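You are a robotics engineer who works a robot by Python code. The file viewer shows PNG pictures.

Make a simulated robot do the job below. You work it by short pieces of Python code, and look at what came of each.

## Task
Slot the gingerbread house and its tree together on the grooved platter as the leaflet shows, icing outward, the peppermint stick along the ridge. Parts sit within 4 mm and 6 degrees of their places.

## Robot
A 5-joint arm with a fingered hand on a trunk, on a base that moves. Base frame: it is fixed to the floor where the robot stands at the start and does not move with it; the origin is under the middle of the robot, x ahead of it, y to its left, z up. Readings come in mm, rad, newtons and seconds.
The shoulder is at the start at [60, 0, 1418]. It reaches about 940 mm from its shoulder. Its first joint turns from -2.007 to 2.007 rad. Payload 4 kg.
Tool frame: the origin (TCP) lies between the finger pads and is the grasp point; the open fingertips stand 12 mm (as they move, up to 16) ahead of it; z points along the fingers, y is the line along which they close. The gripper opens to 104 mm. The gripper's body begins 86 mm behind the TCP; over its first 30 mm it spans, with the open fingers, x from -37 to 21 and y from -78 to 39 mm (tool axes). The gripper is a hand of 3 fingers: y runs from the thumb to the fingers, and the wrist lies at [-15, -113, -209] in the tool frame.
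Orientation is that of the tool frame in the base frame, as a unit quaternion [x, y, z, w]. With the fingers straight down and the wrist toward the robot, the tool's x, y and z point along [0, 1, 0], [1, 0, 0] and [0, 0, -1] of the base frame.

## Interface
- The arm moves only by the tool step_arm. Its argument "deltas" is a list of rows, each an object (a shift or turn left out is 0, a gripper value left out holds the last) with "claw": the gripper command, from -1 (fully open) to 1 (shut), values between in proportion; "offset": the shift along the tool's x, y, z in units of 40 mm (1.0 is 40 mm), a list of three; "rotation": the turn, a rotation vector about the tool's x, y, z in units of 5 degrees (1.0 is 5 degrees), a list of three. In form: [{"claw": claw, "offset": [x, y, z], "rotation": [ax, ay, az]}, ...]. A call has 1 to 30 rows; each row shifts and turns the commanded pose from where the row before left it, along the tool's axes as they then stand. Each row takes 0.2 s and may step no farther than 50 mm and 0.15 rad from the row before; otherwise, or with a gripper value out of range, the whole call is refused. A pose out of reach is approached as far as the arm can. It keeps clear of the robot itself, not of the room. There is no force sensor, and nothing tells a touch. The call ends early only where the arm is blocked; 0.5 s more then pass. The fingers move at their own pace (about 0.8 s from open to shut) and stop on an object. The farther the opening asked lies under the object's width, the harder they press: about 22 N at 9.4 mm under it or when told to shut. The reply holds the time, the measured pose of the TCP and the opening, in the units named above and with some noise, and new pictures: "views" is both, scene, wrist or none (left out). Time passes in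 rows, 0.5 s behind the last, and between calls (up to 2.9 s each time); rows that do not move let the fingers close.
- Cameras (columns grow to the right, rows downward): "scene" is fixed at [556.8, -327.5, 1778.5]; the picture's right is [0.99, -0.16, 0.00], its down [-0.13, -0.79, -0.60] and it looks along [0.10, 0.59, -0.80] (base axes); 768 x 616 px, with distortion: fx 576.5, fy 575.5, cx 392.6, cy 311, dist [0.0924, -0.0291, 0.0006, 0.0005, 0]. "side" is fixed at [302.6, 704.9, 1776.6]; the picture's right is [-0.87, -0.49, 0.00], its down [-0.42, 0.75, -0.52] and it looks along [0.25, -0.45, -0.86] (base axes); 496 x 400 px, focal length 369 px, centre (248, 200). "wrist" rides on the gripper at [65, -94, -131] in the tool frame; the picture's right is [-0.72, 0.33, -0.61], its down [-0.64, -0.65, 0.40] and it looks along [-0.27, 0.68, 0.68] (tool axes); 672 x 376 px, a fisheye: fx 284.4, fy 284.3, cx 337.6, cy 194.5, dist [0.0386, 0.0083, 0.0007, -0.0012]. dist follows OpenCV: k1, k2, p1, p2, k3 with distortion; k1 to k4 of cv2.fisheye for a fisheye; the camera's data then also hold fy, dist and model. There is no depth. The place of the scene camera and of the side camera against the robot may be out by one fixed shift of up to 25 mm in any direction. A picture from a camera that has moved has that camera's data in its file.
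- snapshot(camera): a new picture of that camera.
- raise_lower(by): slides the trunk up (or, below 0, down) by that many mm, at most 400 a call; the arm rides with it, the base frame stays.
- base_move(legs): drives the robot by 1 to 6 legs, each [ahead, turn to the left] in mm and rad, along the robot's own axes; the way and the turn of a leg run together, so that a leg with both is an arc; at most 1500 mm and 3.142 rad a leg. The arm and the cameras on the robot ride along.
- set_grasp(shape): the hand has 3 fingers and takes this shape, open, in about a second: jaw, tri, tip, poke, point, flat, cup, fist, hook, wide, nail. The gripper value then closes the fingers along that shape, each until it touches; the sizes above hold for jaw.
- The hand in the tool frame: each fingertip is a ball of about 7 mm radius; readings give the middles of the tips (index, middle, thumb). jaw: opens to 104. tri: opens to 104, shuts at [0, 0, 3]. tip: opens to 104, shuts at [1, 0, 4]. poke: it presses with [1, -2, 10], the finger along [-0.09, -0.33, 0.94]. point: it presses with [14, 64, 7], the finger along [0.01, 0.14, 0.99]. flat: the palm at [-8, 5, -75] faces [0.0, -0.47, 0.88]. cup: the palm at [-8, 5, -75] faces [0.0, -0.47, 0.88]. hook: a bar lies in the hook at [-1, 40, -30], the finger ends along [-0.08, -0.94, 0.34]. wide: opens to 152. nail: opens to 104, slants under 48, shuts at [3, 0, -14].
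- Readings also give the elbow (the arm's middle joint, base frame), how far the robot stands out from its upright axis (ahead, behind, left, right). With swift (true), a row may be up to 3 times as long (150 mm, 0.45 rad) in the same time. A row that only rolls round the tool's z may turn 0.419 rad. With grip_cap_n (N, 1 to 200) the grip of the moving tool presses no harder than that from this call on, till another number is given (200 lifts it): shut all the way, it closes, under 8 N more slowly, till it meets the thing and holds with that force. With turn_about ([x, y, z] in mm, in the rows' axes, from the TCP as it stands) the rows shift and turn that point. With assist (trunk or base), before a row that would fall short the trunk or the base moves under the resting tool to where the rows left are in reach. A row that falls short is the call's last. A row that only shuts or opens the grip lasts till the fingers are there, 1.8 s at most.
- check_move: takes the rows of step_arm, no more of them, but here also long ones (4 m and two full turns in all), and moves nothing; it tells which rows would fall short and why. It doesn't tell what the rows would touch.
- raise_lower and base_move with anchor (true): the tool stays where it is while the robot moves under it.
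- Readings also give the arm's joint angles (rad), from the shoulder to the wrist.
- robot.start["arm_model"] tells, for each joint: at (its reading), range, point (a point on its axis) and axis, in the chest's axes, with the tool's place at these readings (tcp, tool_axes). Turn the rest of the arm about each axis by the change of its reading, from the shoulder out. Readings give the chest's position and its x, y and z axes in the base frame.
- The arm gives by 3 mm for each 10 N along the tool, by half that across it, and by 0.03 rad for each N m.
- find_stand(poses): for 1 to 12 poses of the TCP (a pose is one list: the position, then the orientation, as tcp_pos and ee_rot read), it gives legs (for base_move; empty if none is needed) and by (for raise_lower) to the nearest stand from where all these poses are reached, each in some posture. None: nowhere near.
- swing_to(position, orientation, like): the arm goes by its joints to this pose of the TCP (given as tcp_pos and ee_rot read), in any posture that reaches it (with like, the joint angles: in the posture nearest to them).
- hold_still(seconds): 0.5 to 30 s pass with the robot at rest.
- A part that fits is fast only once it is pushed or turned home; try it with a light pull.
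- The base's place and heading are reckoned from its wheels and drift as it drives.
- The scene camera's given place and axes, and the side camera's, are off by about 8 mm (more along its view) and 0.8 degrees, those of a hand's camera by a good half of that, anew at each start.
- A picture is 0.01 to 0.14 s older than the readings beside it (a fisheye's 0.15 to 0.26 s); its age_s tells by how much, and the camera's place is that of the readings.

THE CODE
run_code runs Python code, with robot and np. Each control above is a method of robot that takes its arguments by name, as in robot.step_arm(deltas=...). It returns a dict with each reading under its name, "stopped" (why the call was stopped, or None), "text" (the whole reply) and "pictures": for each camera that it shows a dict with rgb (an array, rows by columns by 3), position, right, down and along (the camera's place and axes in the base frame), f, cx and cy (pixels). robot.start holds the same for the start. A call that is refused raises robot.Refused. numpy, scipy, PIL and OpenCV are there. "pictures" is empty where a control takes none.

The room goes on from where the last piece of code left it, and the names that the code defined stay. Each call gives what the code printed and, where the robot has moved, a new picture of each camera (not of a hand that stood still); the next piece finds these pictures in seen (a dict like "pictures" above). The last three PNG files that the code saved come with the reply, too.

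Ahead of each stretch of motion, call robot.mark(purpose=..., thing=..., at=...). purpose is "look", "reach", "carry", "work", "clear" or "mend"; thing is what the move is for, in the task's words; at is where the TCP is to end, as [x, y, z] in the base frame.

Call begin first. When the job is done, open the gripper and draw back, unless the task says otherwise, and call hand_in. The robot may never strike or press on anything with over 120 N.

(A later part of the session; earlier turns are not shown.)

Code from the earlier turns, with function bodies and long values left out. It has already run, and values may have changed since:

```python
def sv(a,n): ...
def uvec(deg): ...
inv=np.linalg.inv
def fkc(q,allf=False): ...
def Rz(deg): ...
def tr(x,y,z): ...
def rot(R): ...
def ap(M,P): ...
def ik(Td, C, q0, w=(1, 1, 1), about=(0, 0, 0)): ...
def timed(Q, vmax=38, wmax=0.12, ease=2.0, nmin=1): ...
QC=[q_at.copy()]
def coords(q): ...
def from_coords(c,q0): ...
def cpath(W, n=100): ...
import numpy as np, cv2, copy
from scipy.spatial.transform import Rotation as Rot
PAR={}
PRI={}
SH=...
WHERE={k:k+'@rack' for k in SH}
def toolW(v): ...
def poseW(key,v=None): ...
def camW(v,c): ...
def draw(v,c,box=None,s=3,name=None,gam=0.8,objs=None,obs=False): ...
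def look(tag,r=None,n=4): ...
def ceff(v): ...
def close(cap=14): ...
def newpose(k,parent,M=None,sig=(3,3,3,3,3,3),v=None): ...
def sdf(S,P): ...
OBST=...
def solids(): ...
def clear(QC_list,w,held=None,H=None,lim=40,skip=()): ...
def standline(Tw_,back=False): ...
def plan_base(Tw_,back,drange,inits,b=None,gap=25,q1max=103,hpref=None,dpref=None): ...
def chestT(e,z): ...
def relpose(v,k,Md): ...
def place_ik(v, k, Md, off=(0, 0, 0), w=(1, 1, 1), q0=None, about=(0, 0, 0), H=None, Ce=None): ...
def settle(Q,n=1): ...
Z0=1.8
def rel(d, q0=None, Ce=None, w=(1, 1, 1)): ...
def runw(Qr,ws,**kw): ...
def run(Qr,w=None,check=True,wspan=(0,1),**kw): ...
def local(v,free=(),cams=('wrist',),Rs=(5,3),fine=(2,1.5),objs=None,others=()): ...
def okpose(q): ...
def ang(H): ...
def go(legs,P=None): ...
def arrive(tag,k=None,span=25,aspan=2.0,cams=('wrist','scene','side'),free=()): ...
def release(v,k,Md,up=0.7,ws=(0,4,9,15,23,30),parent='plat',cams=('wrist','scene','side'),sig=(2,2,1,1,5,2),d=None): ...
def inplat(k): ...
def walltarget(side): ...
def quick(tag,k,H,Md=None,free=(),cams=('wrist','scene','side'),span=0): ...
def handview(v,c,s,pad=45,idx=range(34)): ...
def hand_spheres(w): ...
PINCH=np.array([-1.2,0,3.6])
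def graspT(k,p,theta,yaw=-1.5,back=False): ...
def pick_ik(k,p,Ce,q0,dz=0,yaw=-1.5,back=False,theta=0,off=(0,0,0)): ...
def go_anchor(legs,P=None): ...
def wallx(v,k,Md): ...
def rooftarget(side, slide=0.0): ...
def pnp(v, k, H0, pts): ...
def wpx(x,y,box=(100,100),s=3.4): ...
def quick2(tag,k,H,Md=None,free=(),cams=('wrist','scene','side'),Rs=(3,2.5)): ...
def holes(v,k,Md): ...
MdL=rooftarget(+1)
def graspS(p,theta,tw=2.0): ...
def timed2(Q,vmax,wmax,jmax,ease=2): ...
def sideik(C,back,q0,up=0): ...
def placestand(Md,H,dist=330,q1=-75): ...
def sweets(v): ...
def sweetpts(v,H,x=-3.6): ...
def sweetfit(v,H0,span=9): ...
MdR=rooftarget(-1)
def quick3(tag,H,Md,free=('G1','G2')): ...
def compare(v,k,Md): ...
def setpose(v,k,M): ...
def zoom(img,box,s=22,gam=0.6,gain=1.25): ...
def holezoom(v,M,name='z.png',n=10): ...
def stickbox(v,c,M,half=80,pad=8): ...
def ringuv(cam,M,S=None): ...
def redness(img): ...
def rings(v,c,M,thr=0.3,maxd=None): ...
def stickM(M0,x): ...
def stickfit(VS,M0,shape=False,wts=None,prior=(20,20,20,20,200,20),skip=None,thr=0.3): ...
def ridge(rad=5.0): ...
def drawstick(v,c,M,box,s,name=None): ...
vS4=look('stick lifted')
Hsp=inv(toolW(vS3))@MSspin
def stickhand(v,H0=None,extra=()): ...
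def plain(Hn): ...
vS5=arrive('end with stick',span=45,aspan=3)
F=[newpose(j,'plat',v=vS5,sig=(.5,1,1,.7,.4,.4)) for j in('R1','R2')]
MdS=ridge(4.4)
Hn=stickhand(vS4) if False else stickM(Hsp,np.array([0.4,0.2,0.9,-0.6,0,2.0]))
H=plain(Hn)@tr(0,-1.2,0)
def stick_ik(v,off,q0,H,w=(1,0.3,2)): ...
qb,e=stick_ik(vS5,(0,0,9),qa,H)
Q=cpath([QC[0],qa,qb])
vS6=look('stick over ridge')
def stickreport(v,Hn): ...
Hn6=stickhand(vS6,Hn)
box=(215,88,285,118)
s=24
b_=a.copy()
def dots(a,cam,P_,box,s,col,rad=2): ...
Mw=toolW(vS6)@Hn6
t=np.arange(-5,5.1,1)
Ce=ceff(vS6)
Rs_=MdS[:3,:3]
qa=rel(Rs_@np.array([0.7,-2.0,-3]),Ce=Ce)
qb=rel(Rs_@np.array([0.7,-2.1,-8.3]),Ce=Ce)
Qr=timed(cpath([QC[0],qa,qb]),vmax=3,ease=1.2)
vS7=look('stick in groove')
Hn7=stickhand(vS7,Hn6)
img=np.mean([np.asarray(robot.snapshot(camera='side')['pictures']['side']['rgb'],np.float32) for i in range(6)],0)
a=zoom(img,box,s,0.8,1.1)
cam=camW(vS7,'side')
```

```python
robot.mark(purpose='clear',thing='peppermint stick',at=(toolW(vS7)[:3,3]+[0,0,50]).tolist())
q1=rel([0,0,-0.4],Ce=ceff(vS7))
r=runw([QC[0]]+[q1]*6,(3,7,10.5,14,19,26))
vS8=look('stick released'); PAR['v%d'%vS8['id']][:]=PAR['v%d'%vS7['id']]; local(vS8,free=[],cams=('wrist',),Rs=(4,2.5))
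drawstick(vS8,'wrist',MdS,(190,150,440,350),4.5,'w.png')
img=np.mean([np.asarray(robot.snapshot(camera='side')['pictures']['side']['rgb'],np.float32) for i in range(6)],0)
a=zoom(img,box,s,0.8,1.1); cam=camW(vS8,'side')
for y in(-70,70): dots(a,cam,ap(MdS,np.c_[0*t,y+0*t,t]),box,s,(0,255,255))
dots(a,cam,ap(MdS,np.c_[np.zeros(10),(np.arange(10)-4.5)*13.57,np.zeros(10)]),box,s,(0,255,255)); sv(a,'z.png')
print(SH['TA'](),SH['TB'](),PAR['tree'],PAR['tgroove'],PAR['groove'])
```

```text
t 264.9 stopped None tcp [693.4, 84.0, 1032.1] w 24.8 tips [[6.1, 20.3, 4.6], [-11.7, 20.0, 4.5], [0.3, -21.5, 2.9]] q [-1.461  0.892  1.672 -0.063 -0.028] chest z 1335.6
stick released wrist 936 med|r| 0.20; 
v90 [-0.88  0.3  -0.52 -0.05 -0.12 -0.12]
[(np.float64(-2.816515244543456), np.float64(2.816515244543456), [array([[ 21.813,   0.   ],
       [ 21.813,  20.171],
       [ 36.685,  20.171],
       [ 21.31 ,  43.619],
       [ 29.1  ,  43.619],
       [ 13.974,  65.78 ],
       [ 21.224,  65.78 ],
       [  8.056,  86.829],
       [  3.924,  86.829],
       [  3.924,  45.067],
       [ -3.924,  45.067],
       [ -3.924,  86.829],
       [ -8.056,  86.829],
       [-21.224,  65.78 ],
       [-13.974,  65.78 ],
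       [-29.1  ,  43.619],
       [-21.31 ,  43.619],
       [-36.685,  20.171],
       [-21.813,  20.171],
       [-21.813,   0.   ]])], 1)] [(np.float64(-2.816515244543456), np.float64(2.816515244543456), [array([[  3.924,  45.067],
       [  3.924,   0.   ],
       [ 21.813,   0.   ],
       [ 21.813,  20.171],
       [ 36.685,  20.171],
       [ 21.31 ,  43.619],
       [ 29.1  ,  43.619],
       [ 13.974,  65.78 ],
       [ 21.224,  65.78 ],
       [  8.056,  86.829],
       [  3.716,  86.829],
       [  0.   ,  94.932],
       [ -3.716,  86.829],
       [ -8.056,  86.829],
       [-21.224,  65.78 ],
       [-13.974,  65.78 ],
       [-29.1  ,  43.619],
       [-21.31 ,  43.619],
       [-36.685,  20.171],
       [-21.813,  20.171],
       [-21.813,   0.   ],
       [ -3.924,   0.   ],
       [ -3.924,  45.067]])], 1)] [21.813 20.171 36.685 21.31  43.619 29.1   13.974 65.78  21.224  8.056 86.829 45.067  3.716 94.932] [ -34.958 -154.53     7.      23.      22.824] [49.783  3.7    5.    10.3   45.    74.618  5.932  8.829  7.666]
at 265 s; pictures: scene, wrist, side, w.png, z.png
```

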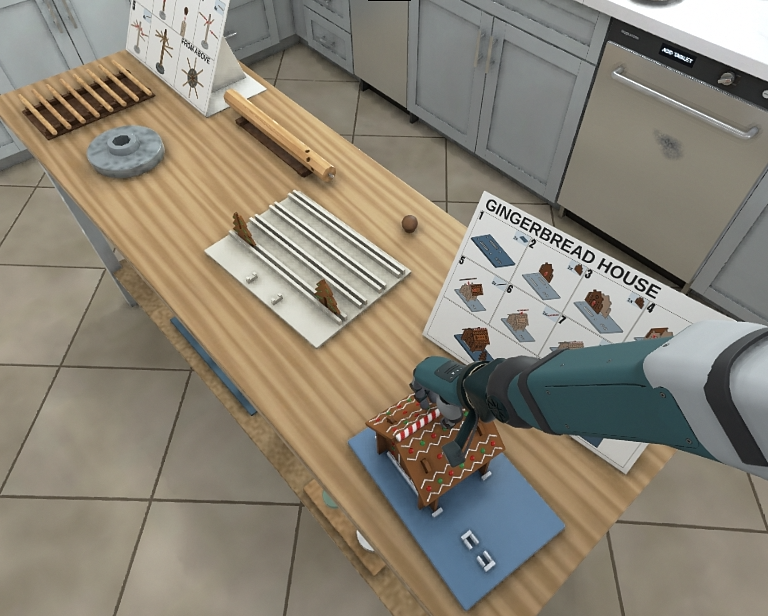

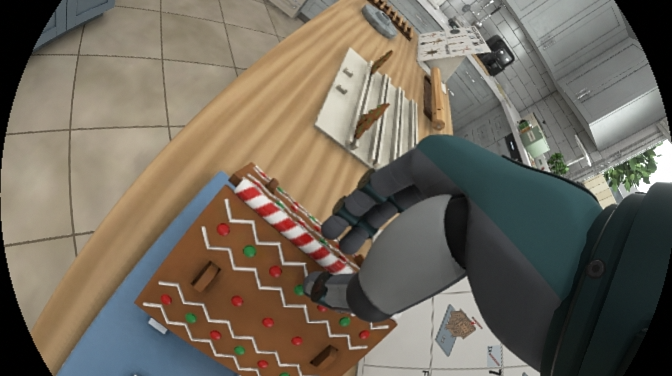

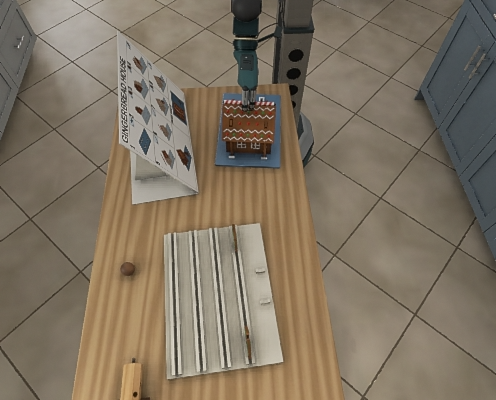

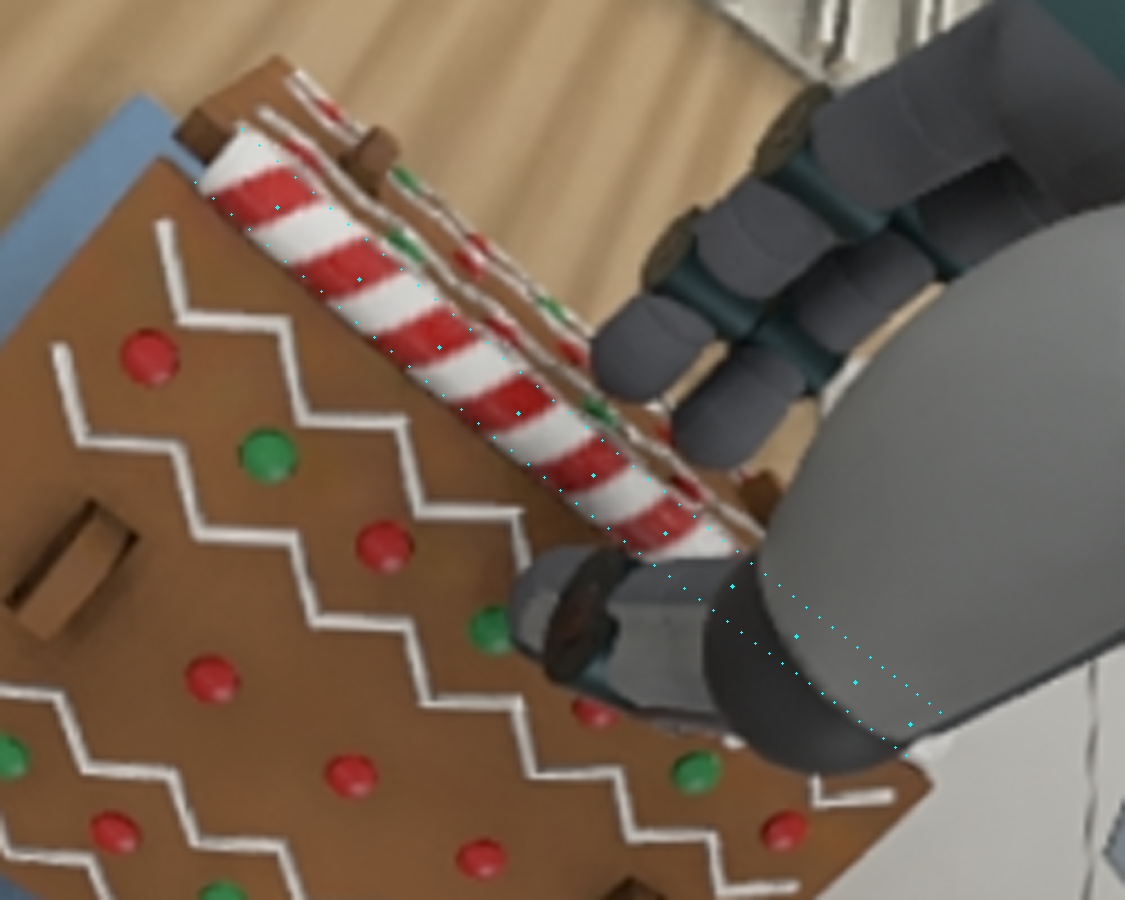

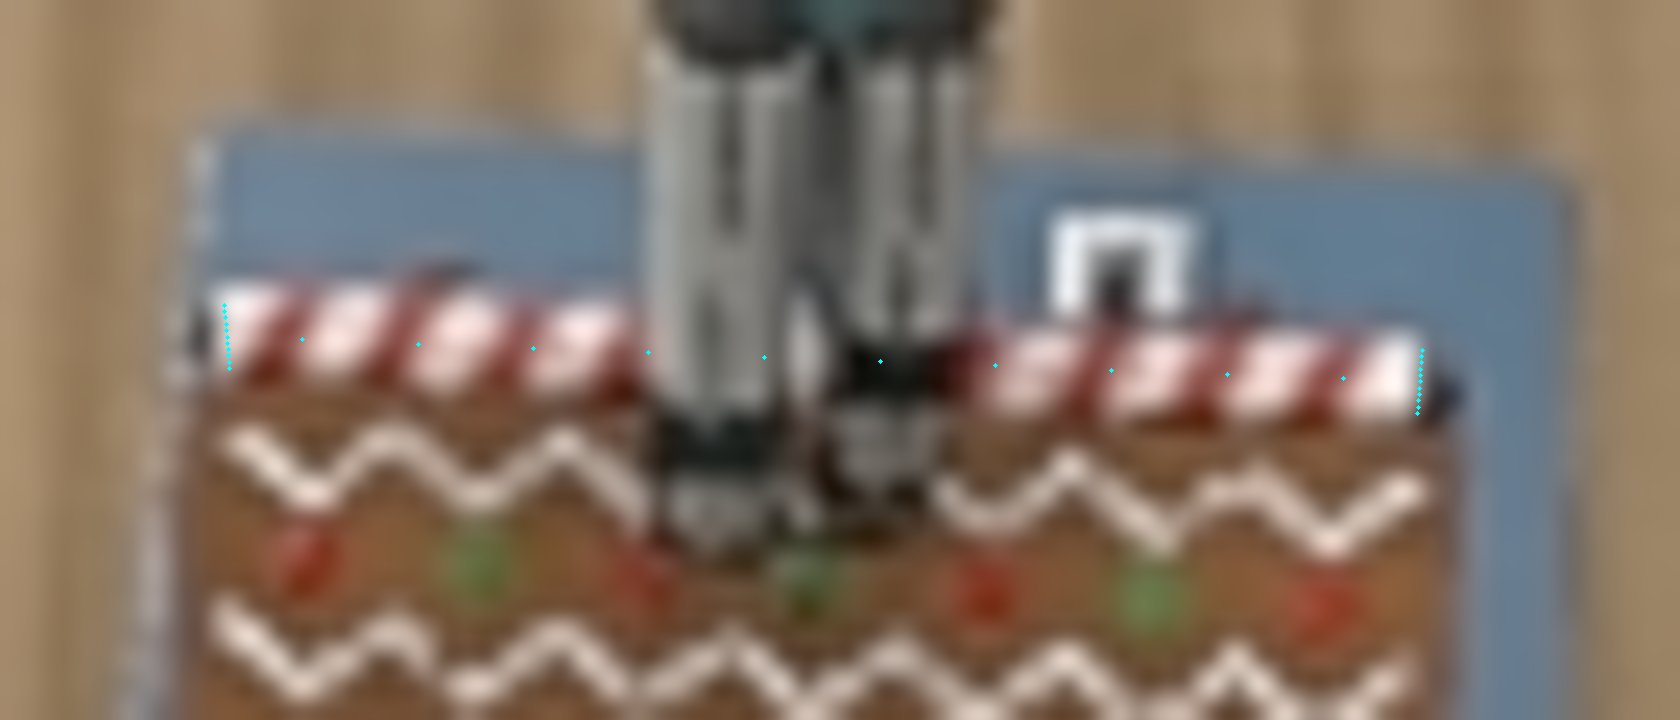

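```python
OBST['stick']=(MdS,[(-4.5,4.5,[np.array([[70,-4.5],[70,4.5],[-70,4.5],[-70,-4.5]],float)],1)])
tg=PAR['tgroove']; MdA=poseW('plat')@tr(tg[0],tg[1],Z0); MdB=MdA@rot(Rz(-90))
def gS(p,th,tw=2.0): return graspS(p,th,tw)
pA=[0,1,34]; pB=[0,-18.3,32.8]
for thB in (35,40,45):
    G=gS(pB,thB); print('tips',[ap(G,t).round(1)[1:] for t in([6,7,4],[-11,7,4],[0,-8,3])])
    for nm,M in(('B pick',poseW(WHERE['TB'])),('B place',MdB)):
        w_,u=standline(M@G); d=(w_[0]-120)/u[0]; print(thB,nm,w_.round(),np.degrees(np.arctan2(u[1],u[0])).round(1),'shoulder',(w_[:2]-d*u).round(),d.round())
for thA in (8,12,16):
    G=gS(pA,thA)
    for nm,M in(('A pick',poseW(WHERE['TA'])),('A place',MdA)):
        w_,u=standline(M@G); d=(w_[0]-120)/u[0]; print(thA,nm,w_.round(),np.degrees(np.arctan2(u[1],u[0])).round(1),'shoulder',(w_[:2]-d*u).round(),d.round())
def handclear(T,w,extra,skip=()):
    So=solids(); So.update(extra); S=hand_spheres(w); Pw=ap(T,S[:,:3]); out={}
    for k,(M,Sd) in So.items():
        if k in skip: continue
        dd=sdf(Sd,ap(inv(M),Pw))-S[:,3]
        if dd.min()<35: out[k]=(round(float(dd.min()),1),int(dd.argmin()))
    return out
for w in (3,18): print(w,handclear(MdB@gS(pB,40),w,{'TA':(MdA,SH['TA']())}),handclear(poseW(WHERE['TB'])@gS(pB,40),w,{}),handclear(MdA@gS(pA,12),w,{}))
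```

```text
tips [array([-12.4,  36.5]), array([-26.3,  26.7]), array([-17.4,  34.1])]
35 B pick [ 551. -132. 1070.] 40.2 shoulder [ 120. -496.] 564.0
35 B place [ 407. -349. 1073.] -60.3 shoulder [120. 153.] 578.0
tips [array([-12.7,  37. ]), array([-25.7,  26. ]), array([-17.6,  34.2])]
40 B pick [ 552. -146. 1058.] 43.6 shoulder [ 120. -556.] 596.0
40 B place [ 392. -347. 1061.] -56.9 shoulder [120.  71.] 499.0
tips [array([-13.1,  37.4]), array([-25.1,  25.4]), array([-17.7,  34.3])]
45 B pick [ 553. -159. 1045.] 46.4 shoulder [ 120. -613.] 627.0
45 B place [ 379. -346. 1048.] -54.1 shoulder [120.  13.] 442.0
8 A pick [ 526.  235. 1112.] 13.0 shoulder [120. 141.] 416.0
8 A place [ 424. -504. 1115.] 2.0 shoulder [ 120. -515.] 304.0
12 A pick [ 527.  221. 1109.] 18.1 shoulder [120.  88.] 428.0
12 A place [ 422. -519. 1112.] 7.1 shoulder [ 120. -556.] 304.0
16 A pick [ 528.  207. 1104.] 22.9 shoulder [120.  34.] 443.0
16 A place [ 421. -533. 1108.] 11.9 shoulder [ 120. -596.] 307.0
3 {'table': (28.2, 11), 'R2': (33.1, 29), 'TA': (2.9, 0), 'plat': (17.5, 11)} {'table': (24.4, 11), 'TB': (-1.7, 11), 'rack': (4.6, 11)} {'table': (33.7, 11), 'plat': (16.0, 11)}
18 {'table': (28.0, 11), 'R2': (30.7, 28), 'TA': (3.1, 0), 'plat': (17.5, 11)} {'table': (24.2, 11), 'TB': (5.8, 11), 'rack': (5.4, 11)} {'table': (33.6, 11), 'plat': (17.0, 11)}
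at 265 s; pictures: none, as the robot has not moved
```

```python
thA=12; thB=40; GA=gS(pA,thA); Tg=poseW(WHERE['TA'])@GA
legs,P=plan_base(Tg,False,(430,500),[[[-560,-1.45],[-720,-0.1],[0,0.4]]],gap=36,q1max=84)
Cn=chestT(P[-1],1335.6); qg,e=ik(Tg,Cn,[-1.45,1.1,1.7,-0.4,0.3],w=(1,0.001,1),about=PINCH)
cg=coords(qg); ct=cg.copy(); u=cg[:2]-[60,0]; ct[:2]=np.array([60,0])+u/np.linalg.norm(u)*590; ct[2]=1092-1335.6; qt=from_coords(ct,qg); print(qg,qt)
Ce=ceff(vS8); Q=cpath([QC[0],rel([0,0,28],Ce=Ce),qt]); Qr=timed(Q,vmax=16,wmax=0.1,ease=2); print(len(Qr))
c1=clear([(q,Ce) for q in Q],25,lim=30); c3=clear([(qt,chestT(p,1335.6)) for p in P],25,lim=80); print(c1,c3,sep='\n')
assert min(x[0] for x in c1.values())>4 and min(x[0] for x in c3.values())>35
r=run(Qr,w=22,wspan=(0.6,1))
vT0=look('stick free'); sv(zoom(vT0['wrist']['rgb'],(120,130,440,376),3.5,0.85,1),'w0.png')
robot.mark(purpose='reach',thing='tree half with the slot from the top',at=Tg[:3,3].tolist())
r=go(legs,P)
vT1=arrive('at TA',span=45,aspan=3)
draw(vT1,'wrist',(60,60,460,376),3,'w.png')
```

```text
legs [[-527.187, -1.364], [-758.339, -0.196], [-0.0, 0.428]] end [ 27.  119.9 -65.9] az 18.1 wrist dist 500 wrist z 1109 lat -0.0 gap 36.0
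[-1.466  1.205  1.545 -0.272  0.344] [-1.464  0.689  1.885 -0.097  0.344]
9
{'hand-stick': (7.4, 3, 22), 'hand-R1': (5.4, 0, 0), 'hand-R2': (5.2, 0, 22)}
{'hand-stick': (49.1, 0, 11), 'hand-G1': (60.7, 18, 11), 'hand-G2': (69.5, 0, 0), 'hand-R1': (54.9, 18, 11), 'hand-R2': (54.7, 0, 11)}
t 267.0 stopped None tcp [695.2, 44.5, 1091.0] w 21.6 tips [[6.0, 11.7, 3.1], [-11.4, 17.4, 3.2], [0.9, -13.1, 0.6]] q [-1.468  0.689  1.887 -0.105  0.349] chest z 1335.5
 q err (deg) [-0.236 -0.015  0.09  -0.467  0.262]
t 275.8 stopped None tcp [324.1, 583.4, 1091.2] w 20.8 tips [[6.2, 18.9, 4.7], [-10.3, 18.7, 3.6], [0.2, -18.8, 3.2]] q [-1.468  0.689  1.887 -0.101  0.347] chest z 1335.1
{'cut short': 'leg 1'}
reckoned [ 12.835 117.666 -63.625] planned [ 27.031 119.948 -65.875]
located [22. -4.] 0.0
at TA wrist 876 med|r| 0.09; at TA scene 1354 med|r| 0.21; at TA side 858 med|r| 0.19; 
stand13 [12.06 -4.01 -3.57]; v92 [-0.05  0.02  0.14  0.03 -0.03  0.  ]
base [ 36.601 102.314 -64.601]
at 276 s; pictures: scene, wrist, side, w0.png, w.png
```

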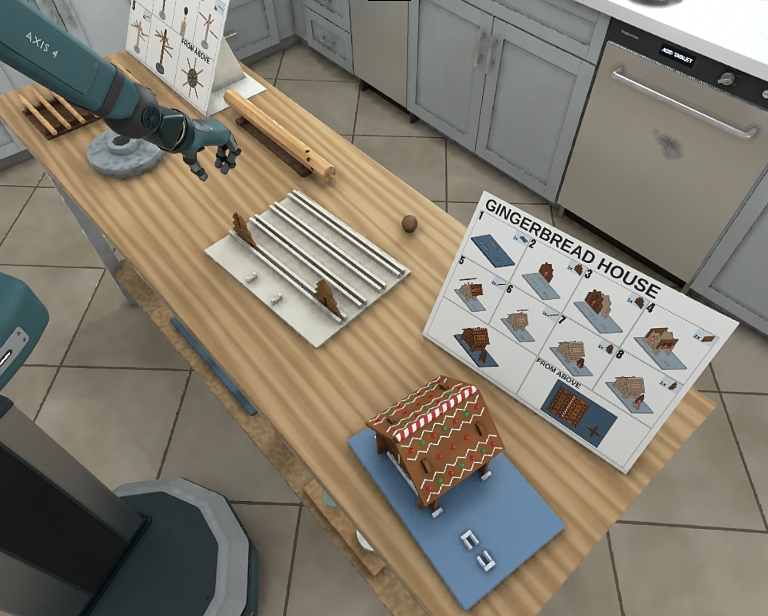

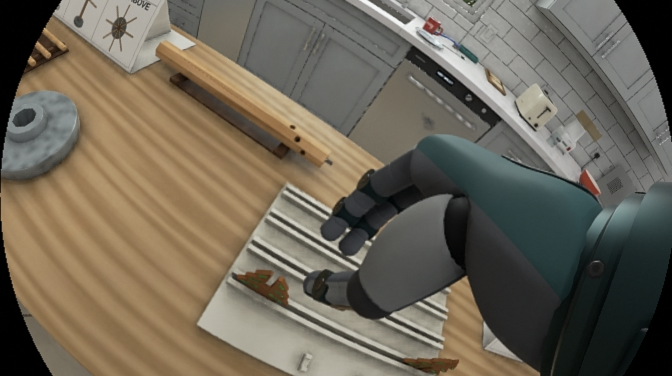

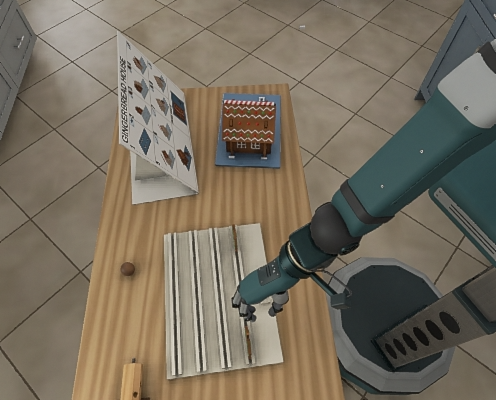

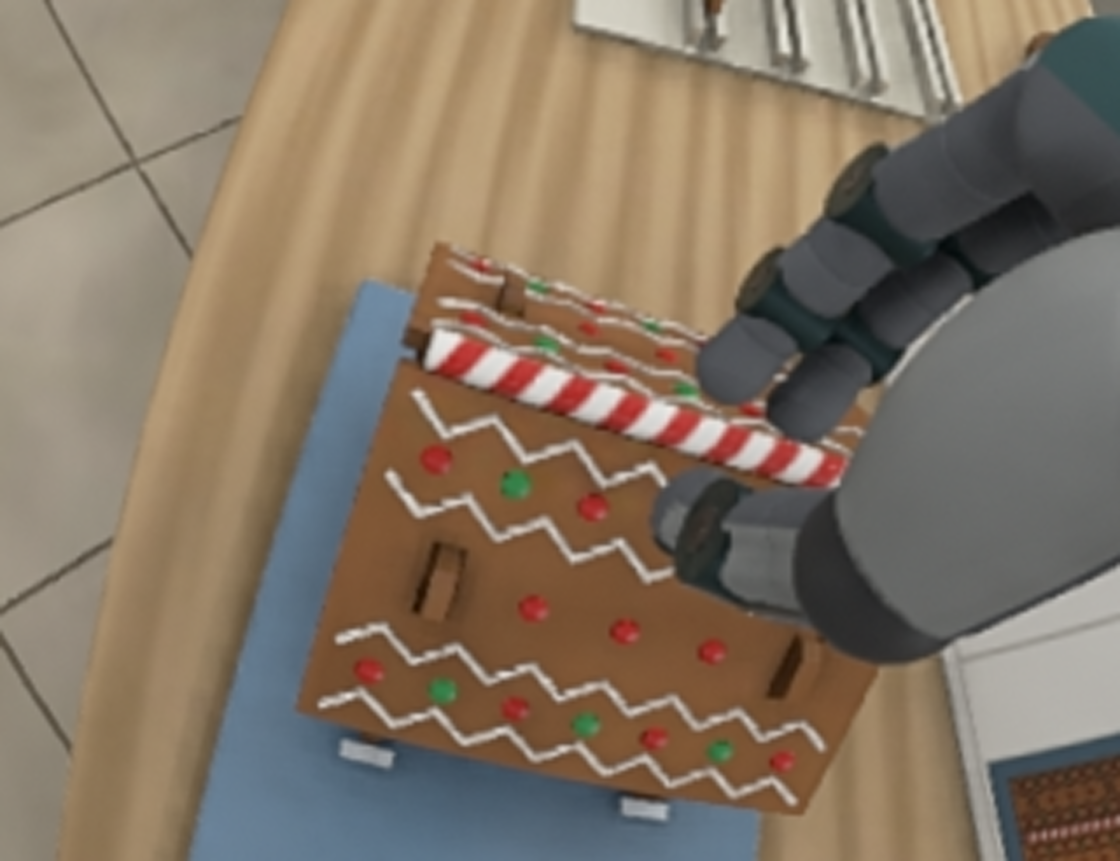

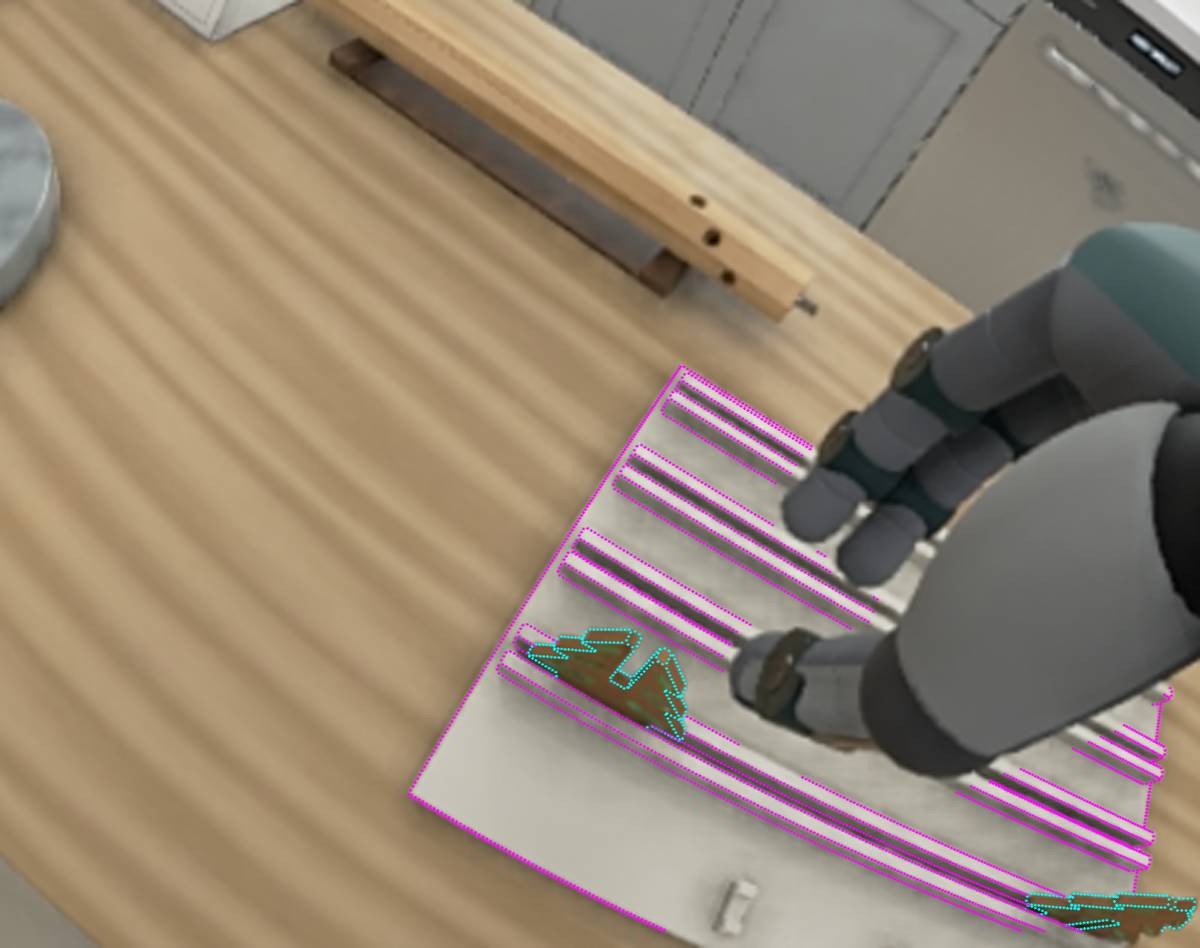

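```python
Ce=ceff(vT1); W=[QC[0]]
for dz in (100,64,0):
    q,e=ik(tr(0,0,dz)@Tg,Ce,W[-1],w=(1,0.001,1),about=PINCH); W.append(q)
Q=cpath(W); print(e,clear([(q,Ce) for q in Q],21,lim=30)); print(hand_spheres(21)[33:41].round())
# the hand's gap as the scene camera showed it from the side, with the second roof
a=zoom(vS4['scene']['rgb'],(150,140,280,260),8,0.8,1.1); cam=camW(vS4,'scene'); T=toolW(vS4)
for z in range(0,-91,-10): dots(a,cam,ap(T,np.array([[0,0,z]])),(150,140),8,(0,255,255),3)
sv(a,'z.png')
```

```text
[ 0.    -0.    -0.     0.     1.179 -0.   ] {'hand-TA': (-6.2, 99, 41), 'hand-rack': (11.0, 99, 11), 'hand-table': (29.7, 99, 11)}
[[   0.  -38. -105.   15.]
 [ -17.  -41. -113.   22.]
 [ -17.  -29.  -97.   22.]
 [ -17.  -17.  -81.   22.]
 [ -17.   -5.  -65.   22.]
 [   3.  -41. -113.   22.]
 [   3.  -29.  -97.   22.]
 [   3.  -17.  -81.   22.]]
at 276 s; pictures: z.png
```

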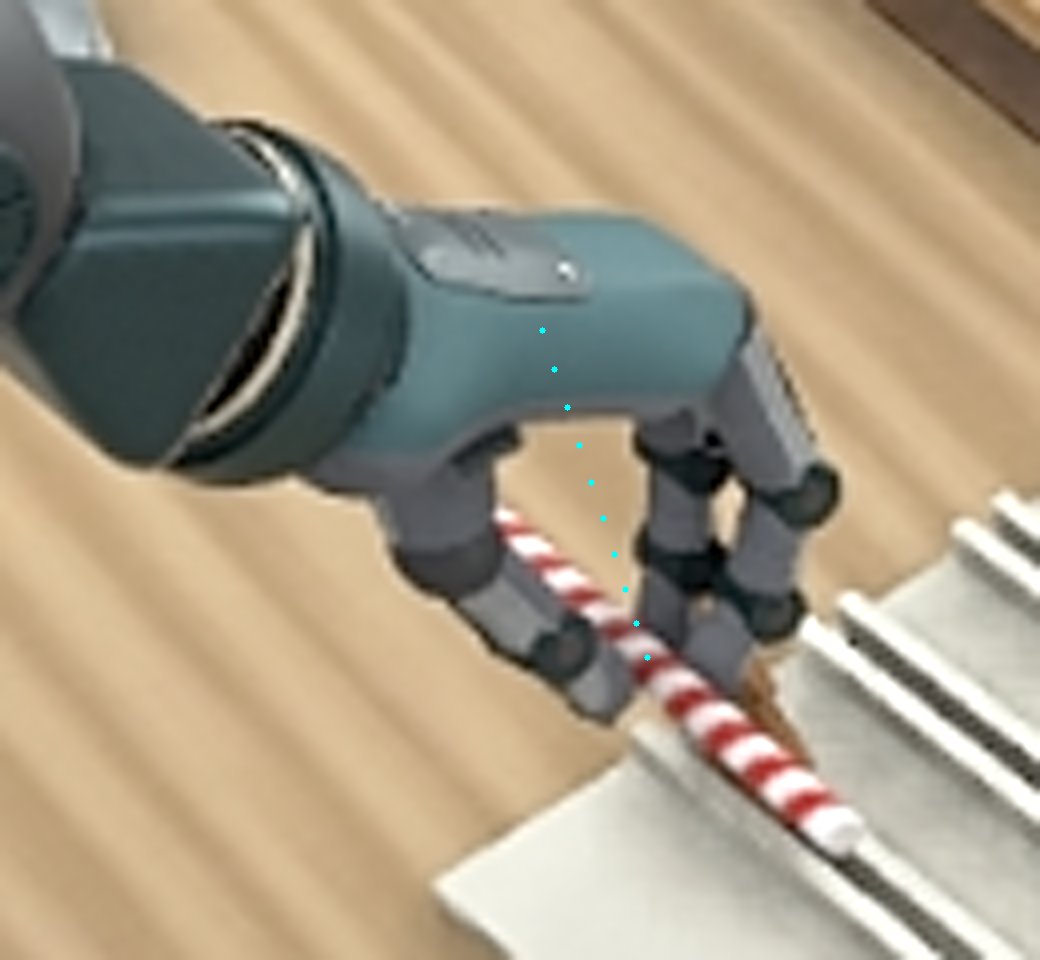

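```python
_hs=hand_spheres
def hand_spheres(w):
    S=_hs(w)
    for i in (37,41): S[i,:3]+=[0,8,-28]
    for i in (36,40): S[i,:3]+=[0,0,-15]
    return S
print(clear([(q,Ce) for q in Q],21,lim=30))
Qr=timed(Q,vmax=24,ease=2.5); print(len(Qr))
r=run(settle(Qr,2))
vT2=look('astride TA'); PAR['v%d'%vT2['id']][:]=PAR['v%d'%vT1['id']]; PRI['v%d'%vT2['id']][1][:]=[2,2,2,.2,.2,.2]; local(vT2,free=[],cams=('wrist',),Rs=(5,3))
Mx=inv(poseW(WHERE['TA']))@toolW(vT2); print('pinch',ap(Mx,PINCH),ang(inv(Mx)),ap(Mx,np.array(r['fingertips'])))
draw(vT2,'wrist',(180,130,460,376),4,'w.png')
```

```text
{'hand-TA': (7.1, 71, 11), 'hand-rack': (11.0, 99, 11), 'hand-table': (29.7, 99, 11)}
12
t 278.6 stopped None tcp [335.9, 609.9, 906.1] w 20.7 tips [[6.2, 18.9, 4.7], [-10.3, 18.7, 3.6], [0.2, -18.8, 3.2]] q [-1.477  1.197  1.569 -0.293  0.382] chest z 1335.1
 q err (deg) [-0.379  0.025 -0.03  -0.101  0.375]
astride TA wrist 762 med|r| 0.12; 
v93 [ 0.17 -0.73 -1.32 -0.02 -0.05  0.14]
pinch [-0.709 -0.562 35.572] [ 2.21  0.01 13.24] [[ 18.462   6.179  36.031]
 [ 17.627 -10.115  33.327]
 [-19.441   1.414  36.446]]
at 279 s; pictures: scene, wrist, side, w.png
```

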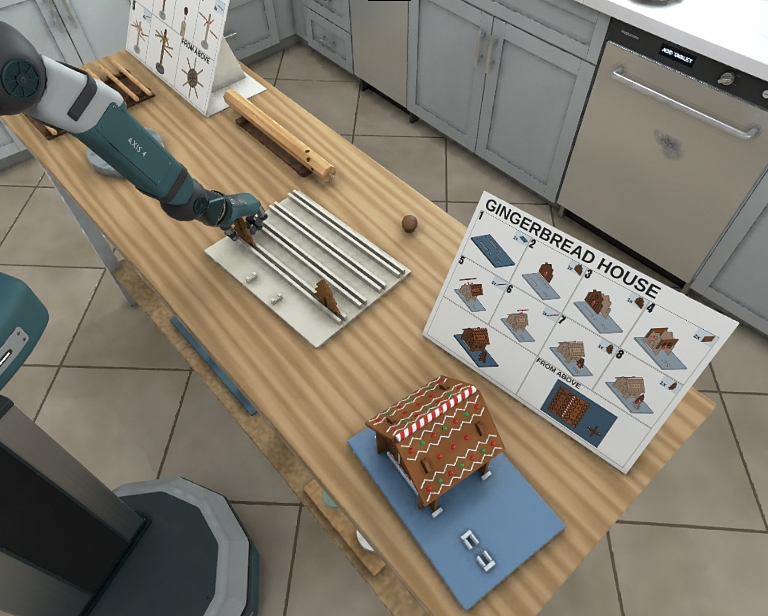

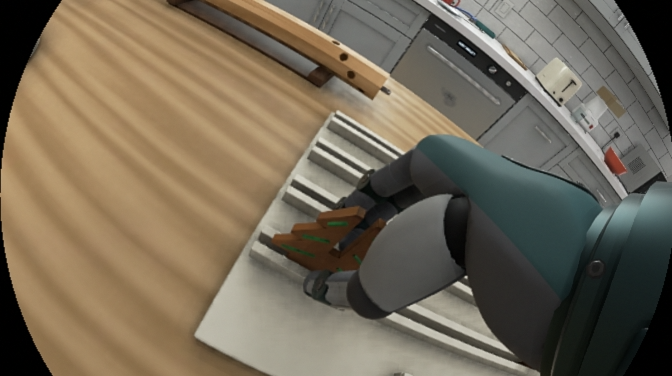

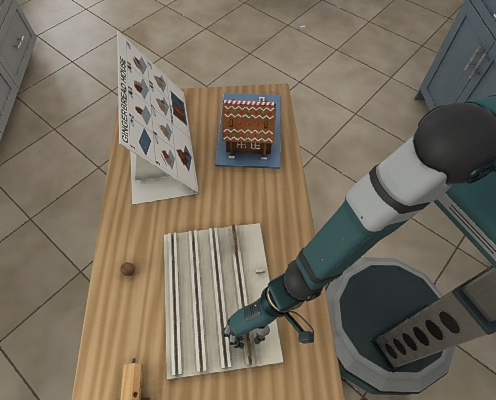

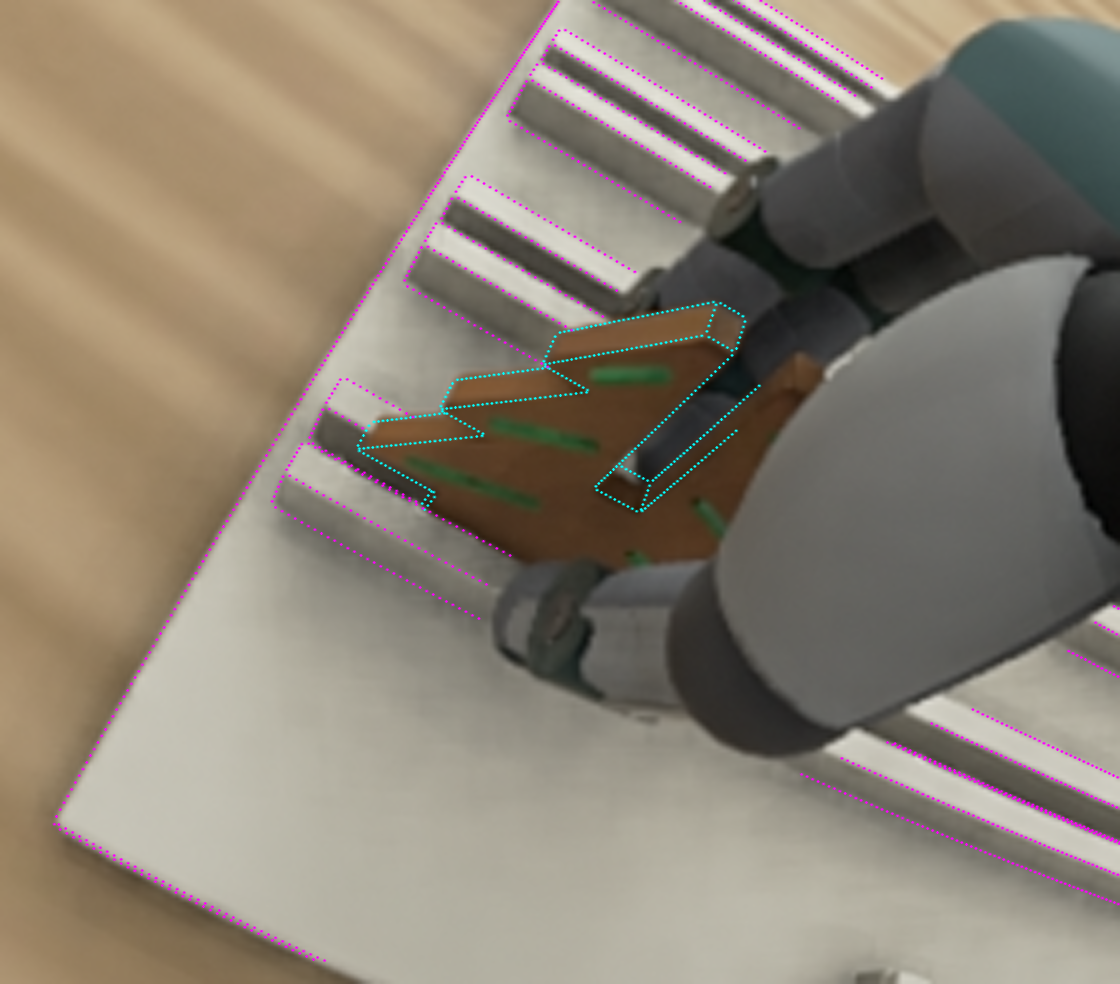

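```python
r=close(9)
vT3=look('TA gripped'); PAR['v%d'%vT3['id']][:]=PAR['v%d'%vT2['id']]
key=newpose('TA','tool',v=vT3,sig=(2,1.5,1,2,4,4)); local(vT3,free=[key],cams=('wrist',),Rs=(5,3))
H=inv(toolW(vT3))@poseW(key,vT3); print('in hand',ang(H),inv(H)[:3,3],'vs rack',relpose(vT3,'TA',poseW('TA@rack')))
draw(vT3,'wrist',(200,160,420,340),4,'w.png')
Tp=MdA@inv(H); print(standline(Tp))
legs,P=plan_base(Tp,False,(310,335),[[[100,-0.5],[500,0],[30,0.7]]],gap=34,q1max=80,hpref=-51)
Cn=chestT(P[-1],1335.1); w_,u=standline(poseW(WHERE['TB'])@gS(pB,thB)); sh=P[-1][:2]+60*uvec(P[-1][2])[:2]; print('TB from there',np.linalg.norm(w_[:2]-sh),np.degrees(np.arctan2(*(w_[:2]-sh)[::-1])))
qt,e=place_ik(vT3,'TA',MdA,(-5,-10,70),q0=[-1,0.8,2.2,-0.5,0.3],Ce=Cn); print(qt,e)
Ce=ceff(vT3); Q=cpath([QC[0],rel([0,0,22],Ce=Ce),rel([0,0,55],Ce=Ce),qt]); print(clear([(q,Ce) for q in Q[14:]],3,'TA',H,lim=50)); print(clear([(qt,chestT(p,1335.1)) for p in P],3,'TA',H,lim=60))
```

```text
t 280.1 stopped None tcp [335.9, 609.8, 906.1] w 0.7 tips [[6.3, 9.6, 3.9], [-10.8, 10.0, 3.8], [0.1, -6.1, 3.2]] q [-1.477  1.197  1.569 -0.293  0.38 ] chest z 1335.1
TA gripped wrist 780 med|r| 0.11; 
TA@tool113 [-0.02 -0.75 -0.18  0.43  0.51 -2.26]; v94 [ 0.96 -0.78 -0.39 -0.08  0.01  0.13]
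in hand [-0.12  0.   12.82] [-1.062  0.863 39.433] vs rack [-0.005  0.268 -0.892  0.478  0.452 -2.267]
(array([ 420.666, -525.94 , 1111.794]), array([0.985, 0.174]))
legs [[10.826, -0.411], [624.95, 0.064], [0.0, 0.546]] end [  79.4 -531.7  -53.2] az 10.0 wrist dist 310 wrist z 1112 lat 0.0 gap 47.0
TB from there 615.402356619797 44.84873637246267
[-1.086  0.827  2.343 -0.706  0.347] [-0.     0.     0.    -0.487 -0.135 -0.352]
{'part-table': (33.1, 0), 'hand-rack': (39.4, 0, 11), 'part-rack': (13.3, 0)}
{'hand-stick': (47.4, 16, 5), 'part-W2': (58.0, 15), 'hand-R1': (45.4, 16, 5), 'part-R1': (51.2, 15), 'hand-R2': (37.9, 16, 5), 'part-stick': (57.8, 16), 'part-R2': (26.7, 18), 'hand-G2': (57.1, 17, 2), 'part-G2': (49.5, 18), 'hand-W1': (50.4, 17, 0), 'part-W1': (42.0, 17)}
at 280 s; pictures: scene, wrist, side, w.png
```

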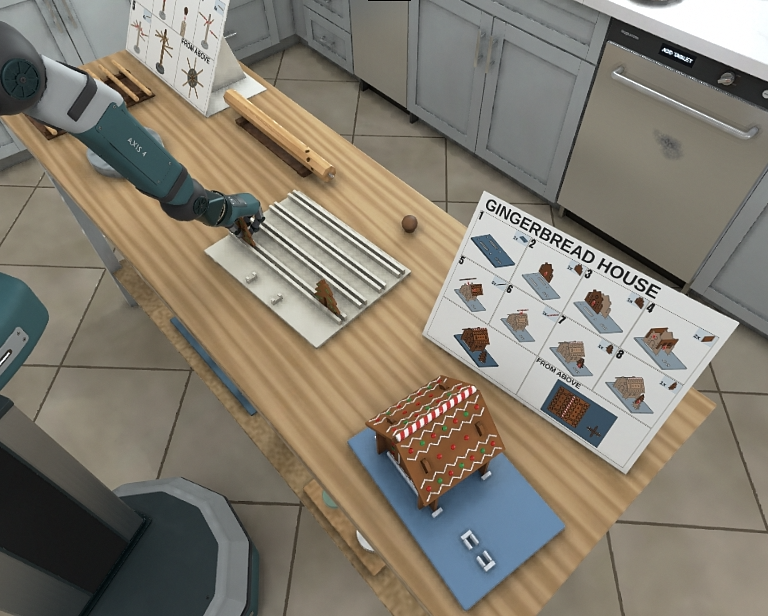

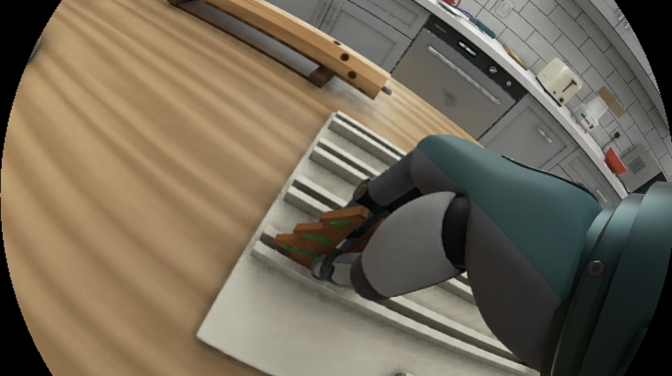

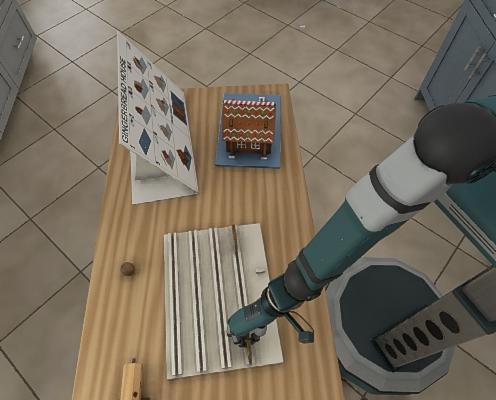

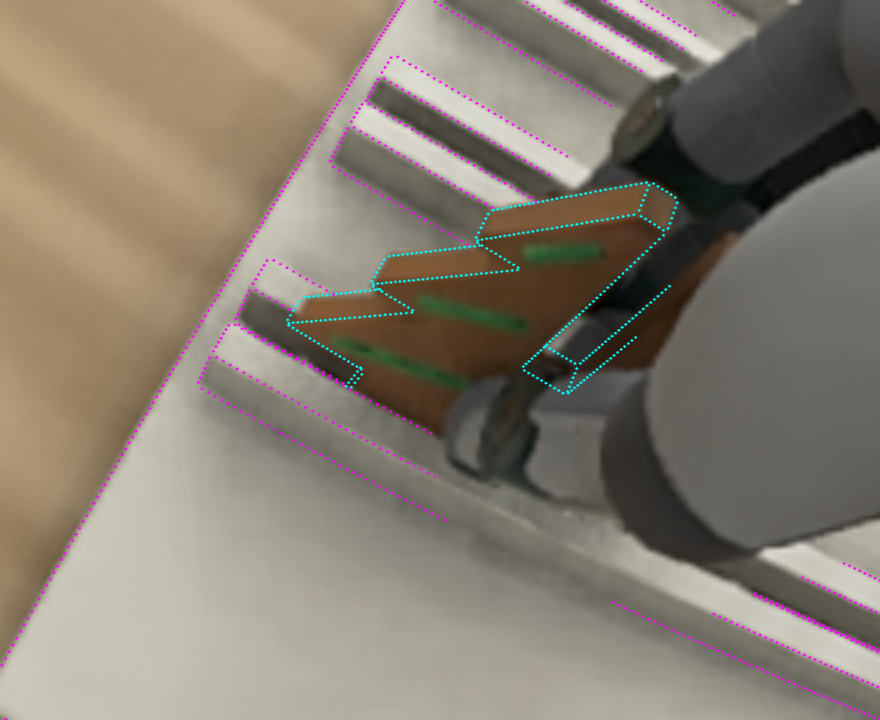

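```python
qt,e=place_ik(vT3,'TA',MdA,(0,-10,178),q0=qt,Ce=Cn); print(qt)
Q=cpath([QC[0],rel([0,0,22],Ce=Ce),rel([0,0,70],Ce=Ce),qt]); c3=clear([(qt,chestT(p,1335.1)) for p in P],3,'TA',H,lim=60); print(c3)
Qr=timed(Q,vmax=36,ease=4); print(len(Qr),np.round([fkc(q)[:3,3]-fkc(Qr[0])[:3,3] for q in Qr[:5]]))
robot.mark(purpose='carry',thing='tree half with the slot from the top',at=Tp[:3,3].tolist())
r=run(Qr)
vT4,H=quick2('TA lifted','TA',H,cams=('wrist',),Rs=(5,3))
draw(vT4,'wrist',(200,160,420,340),4,'w.png')
Tp=MdA@inv(H); print(standline(Tp))
```

```text
[-1.083  0.453  2.435 -0.425  0.345]
{'part-stick': (54.5, 16), 'part-R1': (53.2, 16), 'part-R2': (52.6, 16)}
16 [[ 0.  0.  0.]
 [-0.  0.  4.]
 [-0.  0. 17.]
 [-0.  0. 38.]
 [-0.  0. 68.]]
t 283.5 stopped None tcp [357.3, 345.0, 1089.1] w 0.6 tips [[6.7, 7.9, 3.5], [-10.2, 8.8, 4.3], [0.1, -6.1, 3.2]] q [-1.091  0.452  2.438 -0.429  0.347] chest z 1335.2
 q err (deg) [-0.437 -0.055  0.165 -0.243  0.136]
TA lifted wrist 1950 med|r| 0.10; 
TA@tool114 [-0.3  -0.1   0.34  0.35  0.59  0.72]; v95 [ 2.53  0.81  0.13 -0.23  0.26  0.17]
w 0.6 in hand [ 0.45  0.73 12.46] [-1.148  1.214 39.077] 
(array([ 418.129, -522.625, 1110.622]), array([0.989, 0.151]))
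at 283 s; pictures: scene, wrist, side, w.png
```

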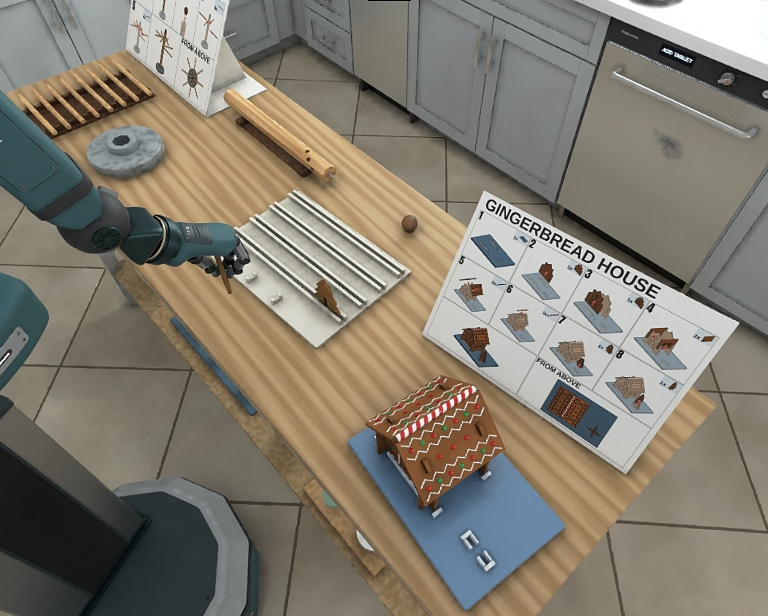

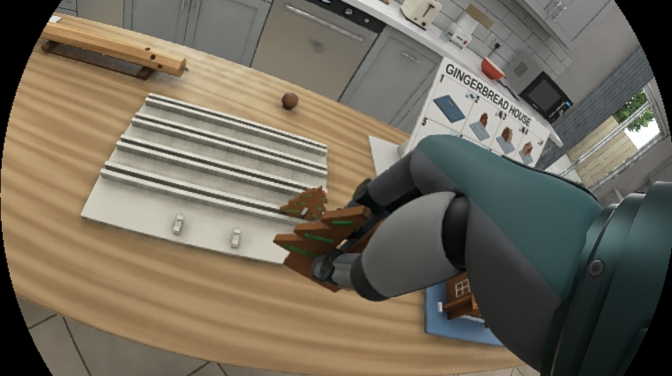

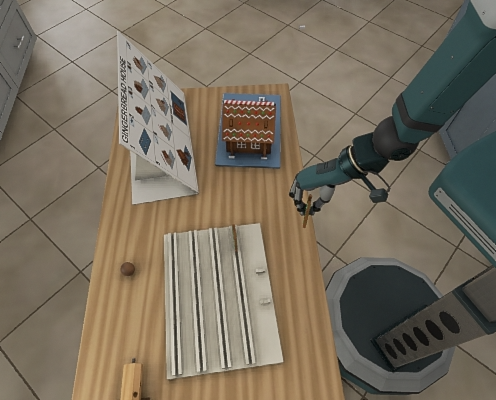

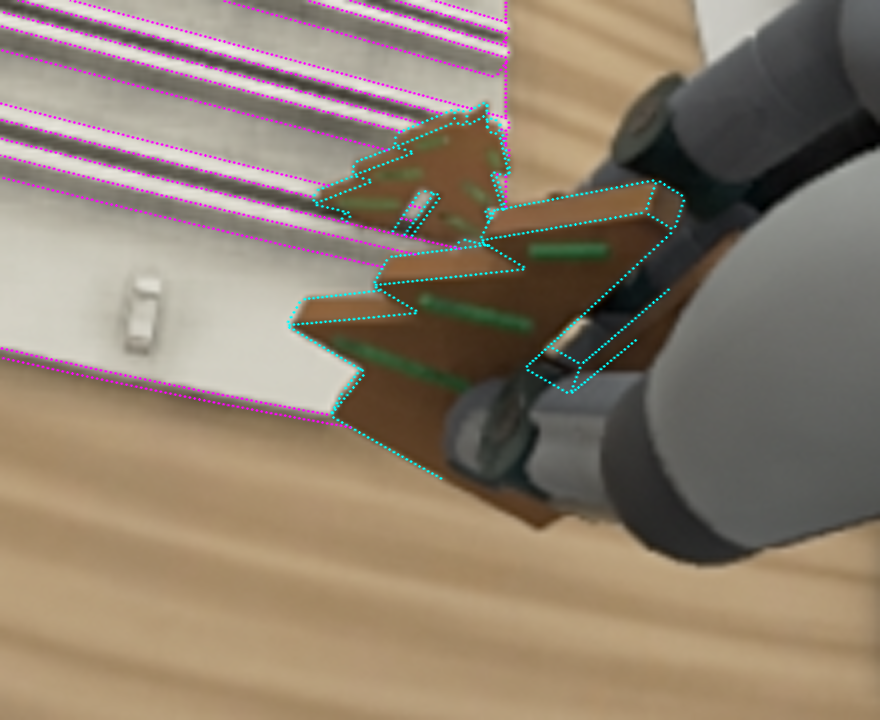

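```python
Tp=MdA@inv(H)
legs,P=plan_base(Tp,False,(312,335),[[[10,-0.41],[625,0.06],[0,0.55]]],gap=34,q1max=80,hpref=-51)
print(clear([(QC[0],chestT(p,1335.1)) for p in P],3,'TA',H,lim=60))
r=go(legs,P)
vT5,H=arrive('at tree groove','TA',span=40,aspan=3,cams=('wrist',)); print(relpose(vT5,'TA',MdA))
draw(vT5,'wrist',(100,100,460,376),3.4,'w.png')
```

```text
legs [[1.803, -0.415], [623.313, 0.061], [0.0, 0.552]] end [  73.8 -521.6  -53.2] az 8.7 wrist dist 312 wrist z 1111 lat 0.0 gap 52.0
{'part-stick': (59.7, 16), 'part-R1': (57.2, 16), 'part-R2': (57.7, 16)}
t 289.8 stopped None tcp [708.1, -61.1, 1088.8] w 1.1 tips [[6.7, 7.9, 3.5], [-10.9, 9.6, 3.5], [0.4, -7.6, 3.5]] q [-1.089  0.452  2.44  -0.431  0.351] chest z 1334.7
reckoned [  72.452 -524.67   -53.428] planned [  73.787 -521.558  -53.244]
located [-11.5   1.5] 0.1
at tree groove wrist 1102 med|r| 0.20; 
TA@tool115 [-0.22 -1.44  0.86 -2.22 -0.45 -1.28]; stand14 [-31.21 -23.83  -3.6 ]; v96 [-0.03 -0.01  0.16 -0.   -0.1  -0.  ]
base [  64.321 -514.364  -53.456]
in hand [-0.69 -0.01 14.69] [-0.672  1.154 38.295]
[-15.66    5.967 179.888  -2.349  -0.132  -1.021]
at 290 s; pictures: scene, wrist, side, w.png
```

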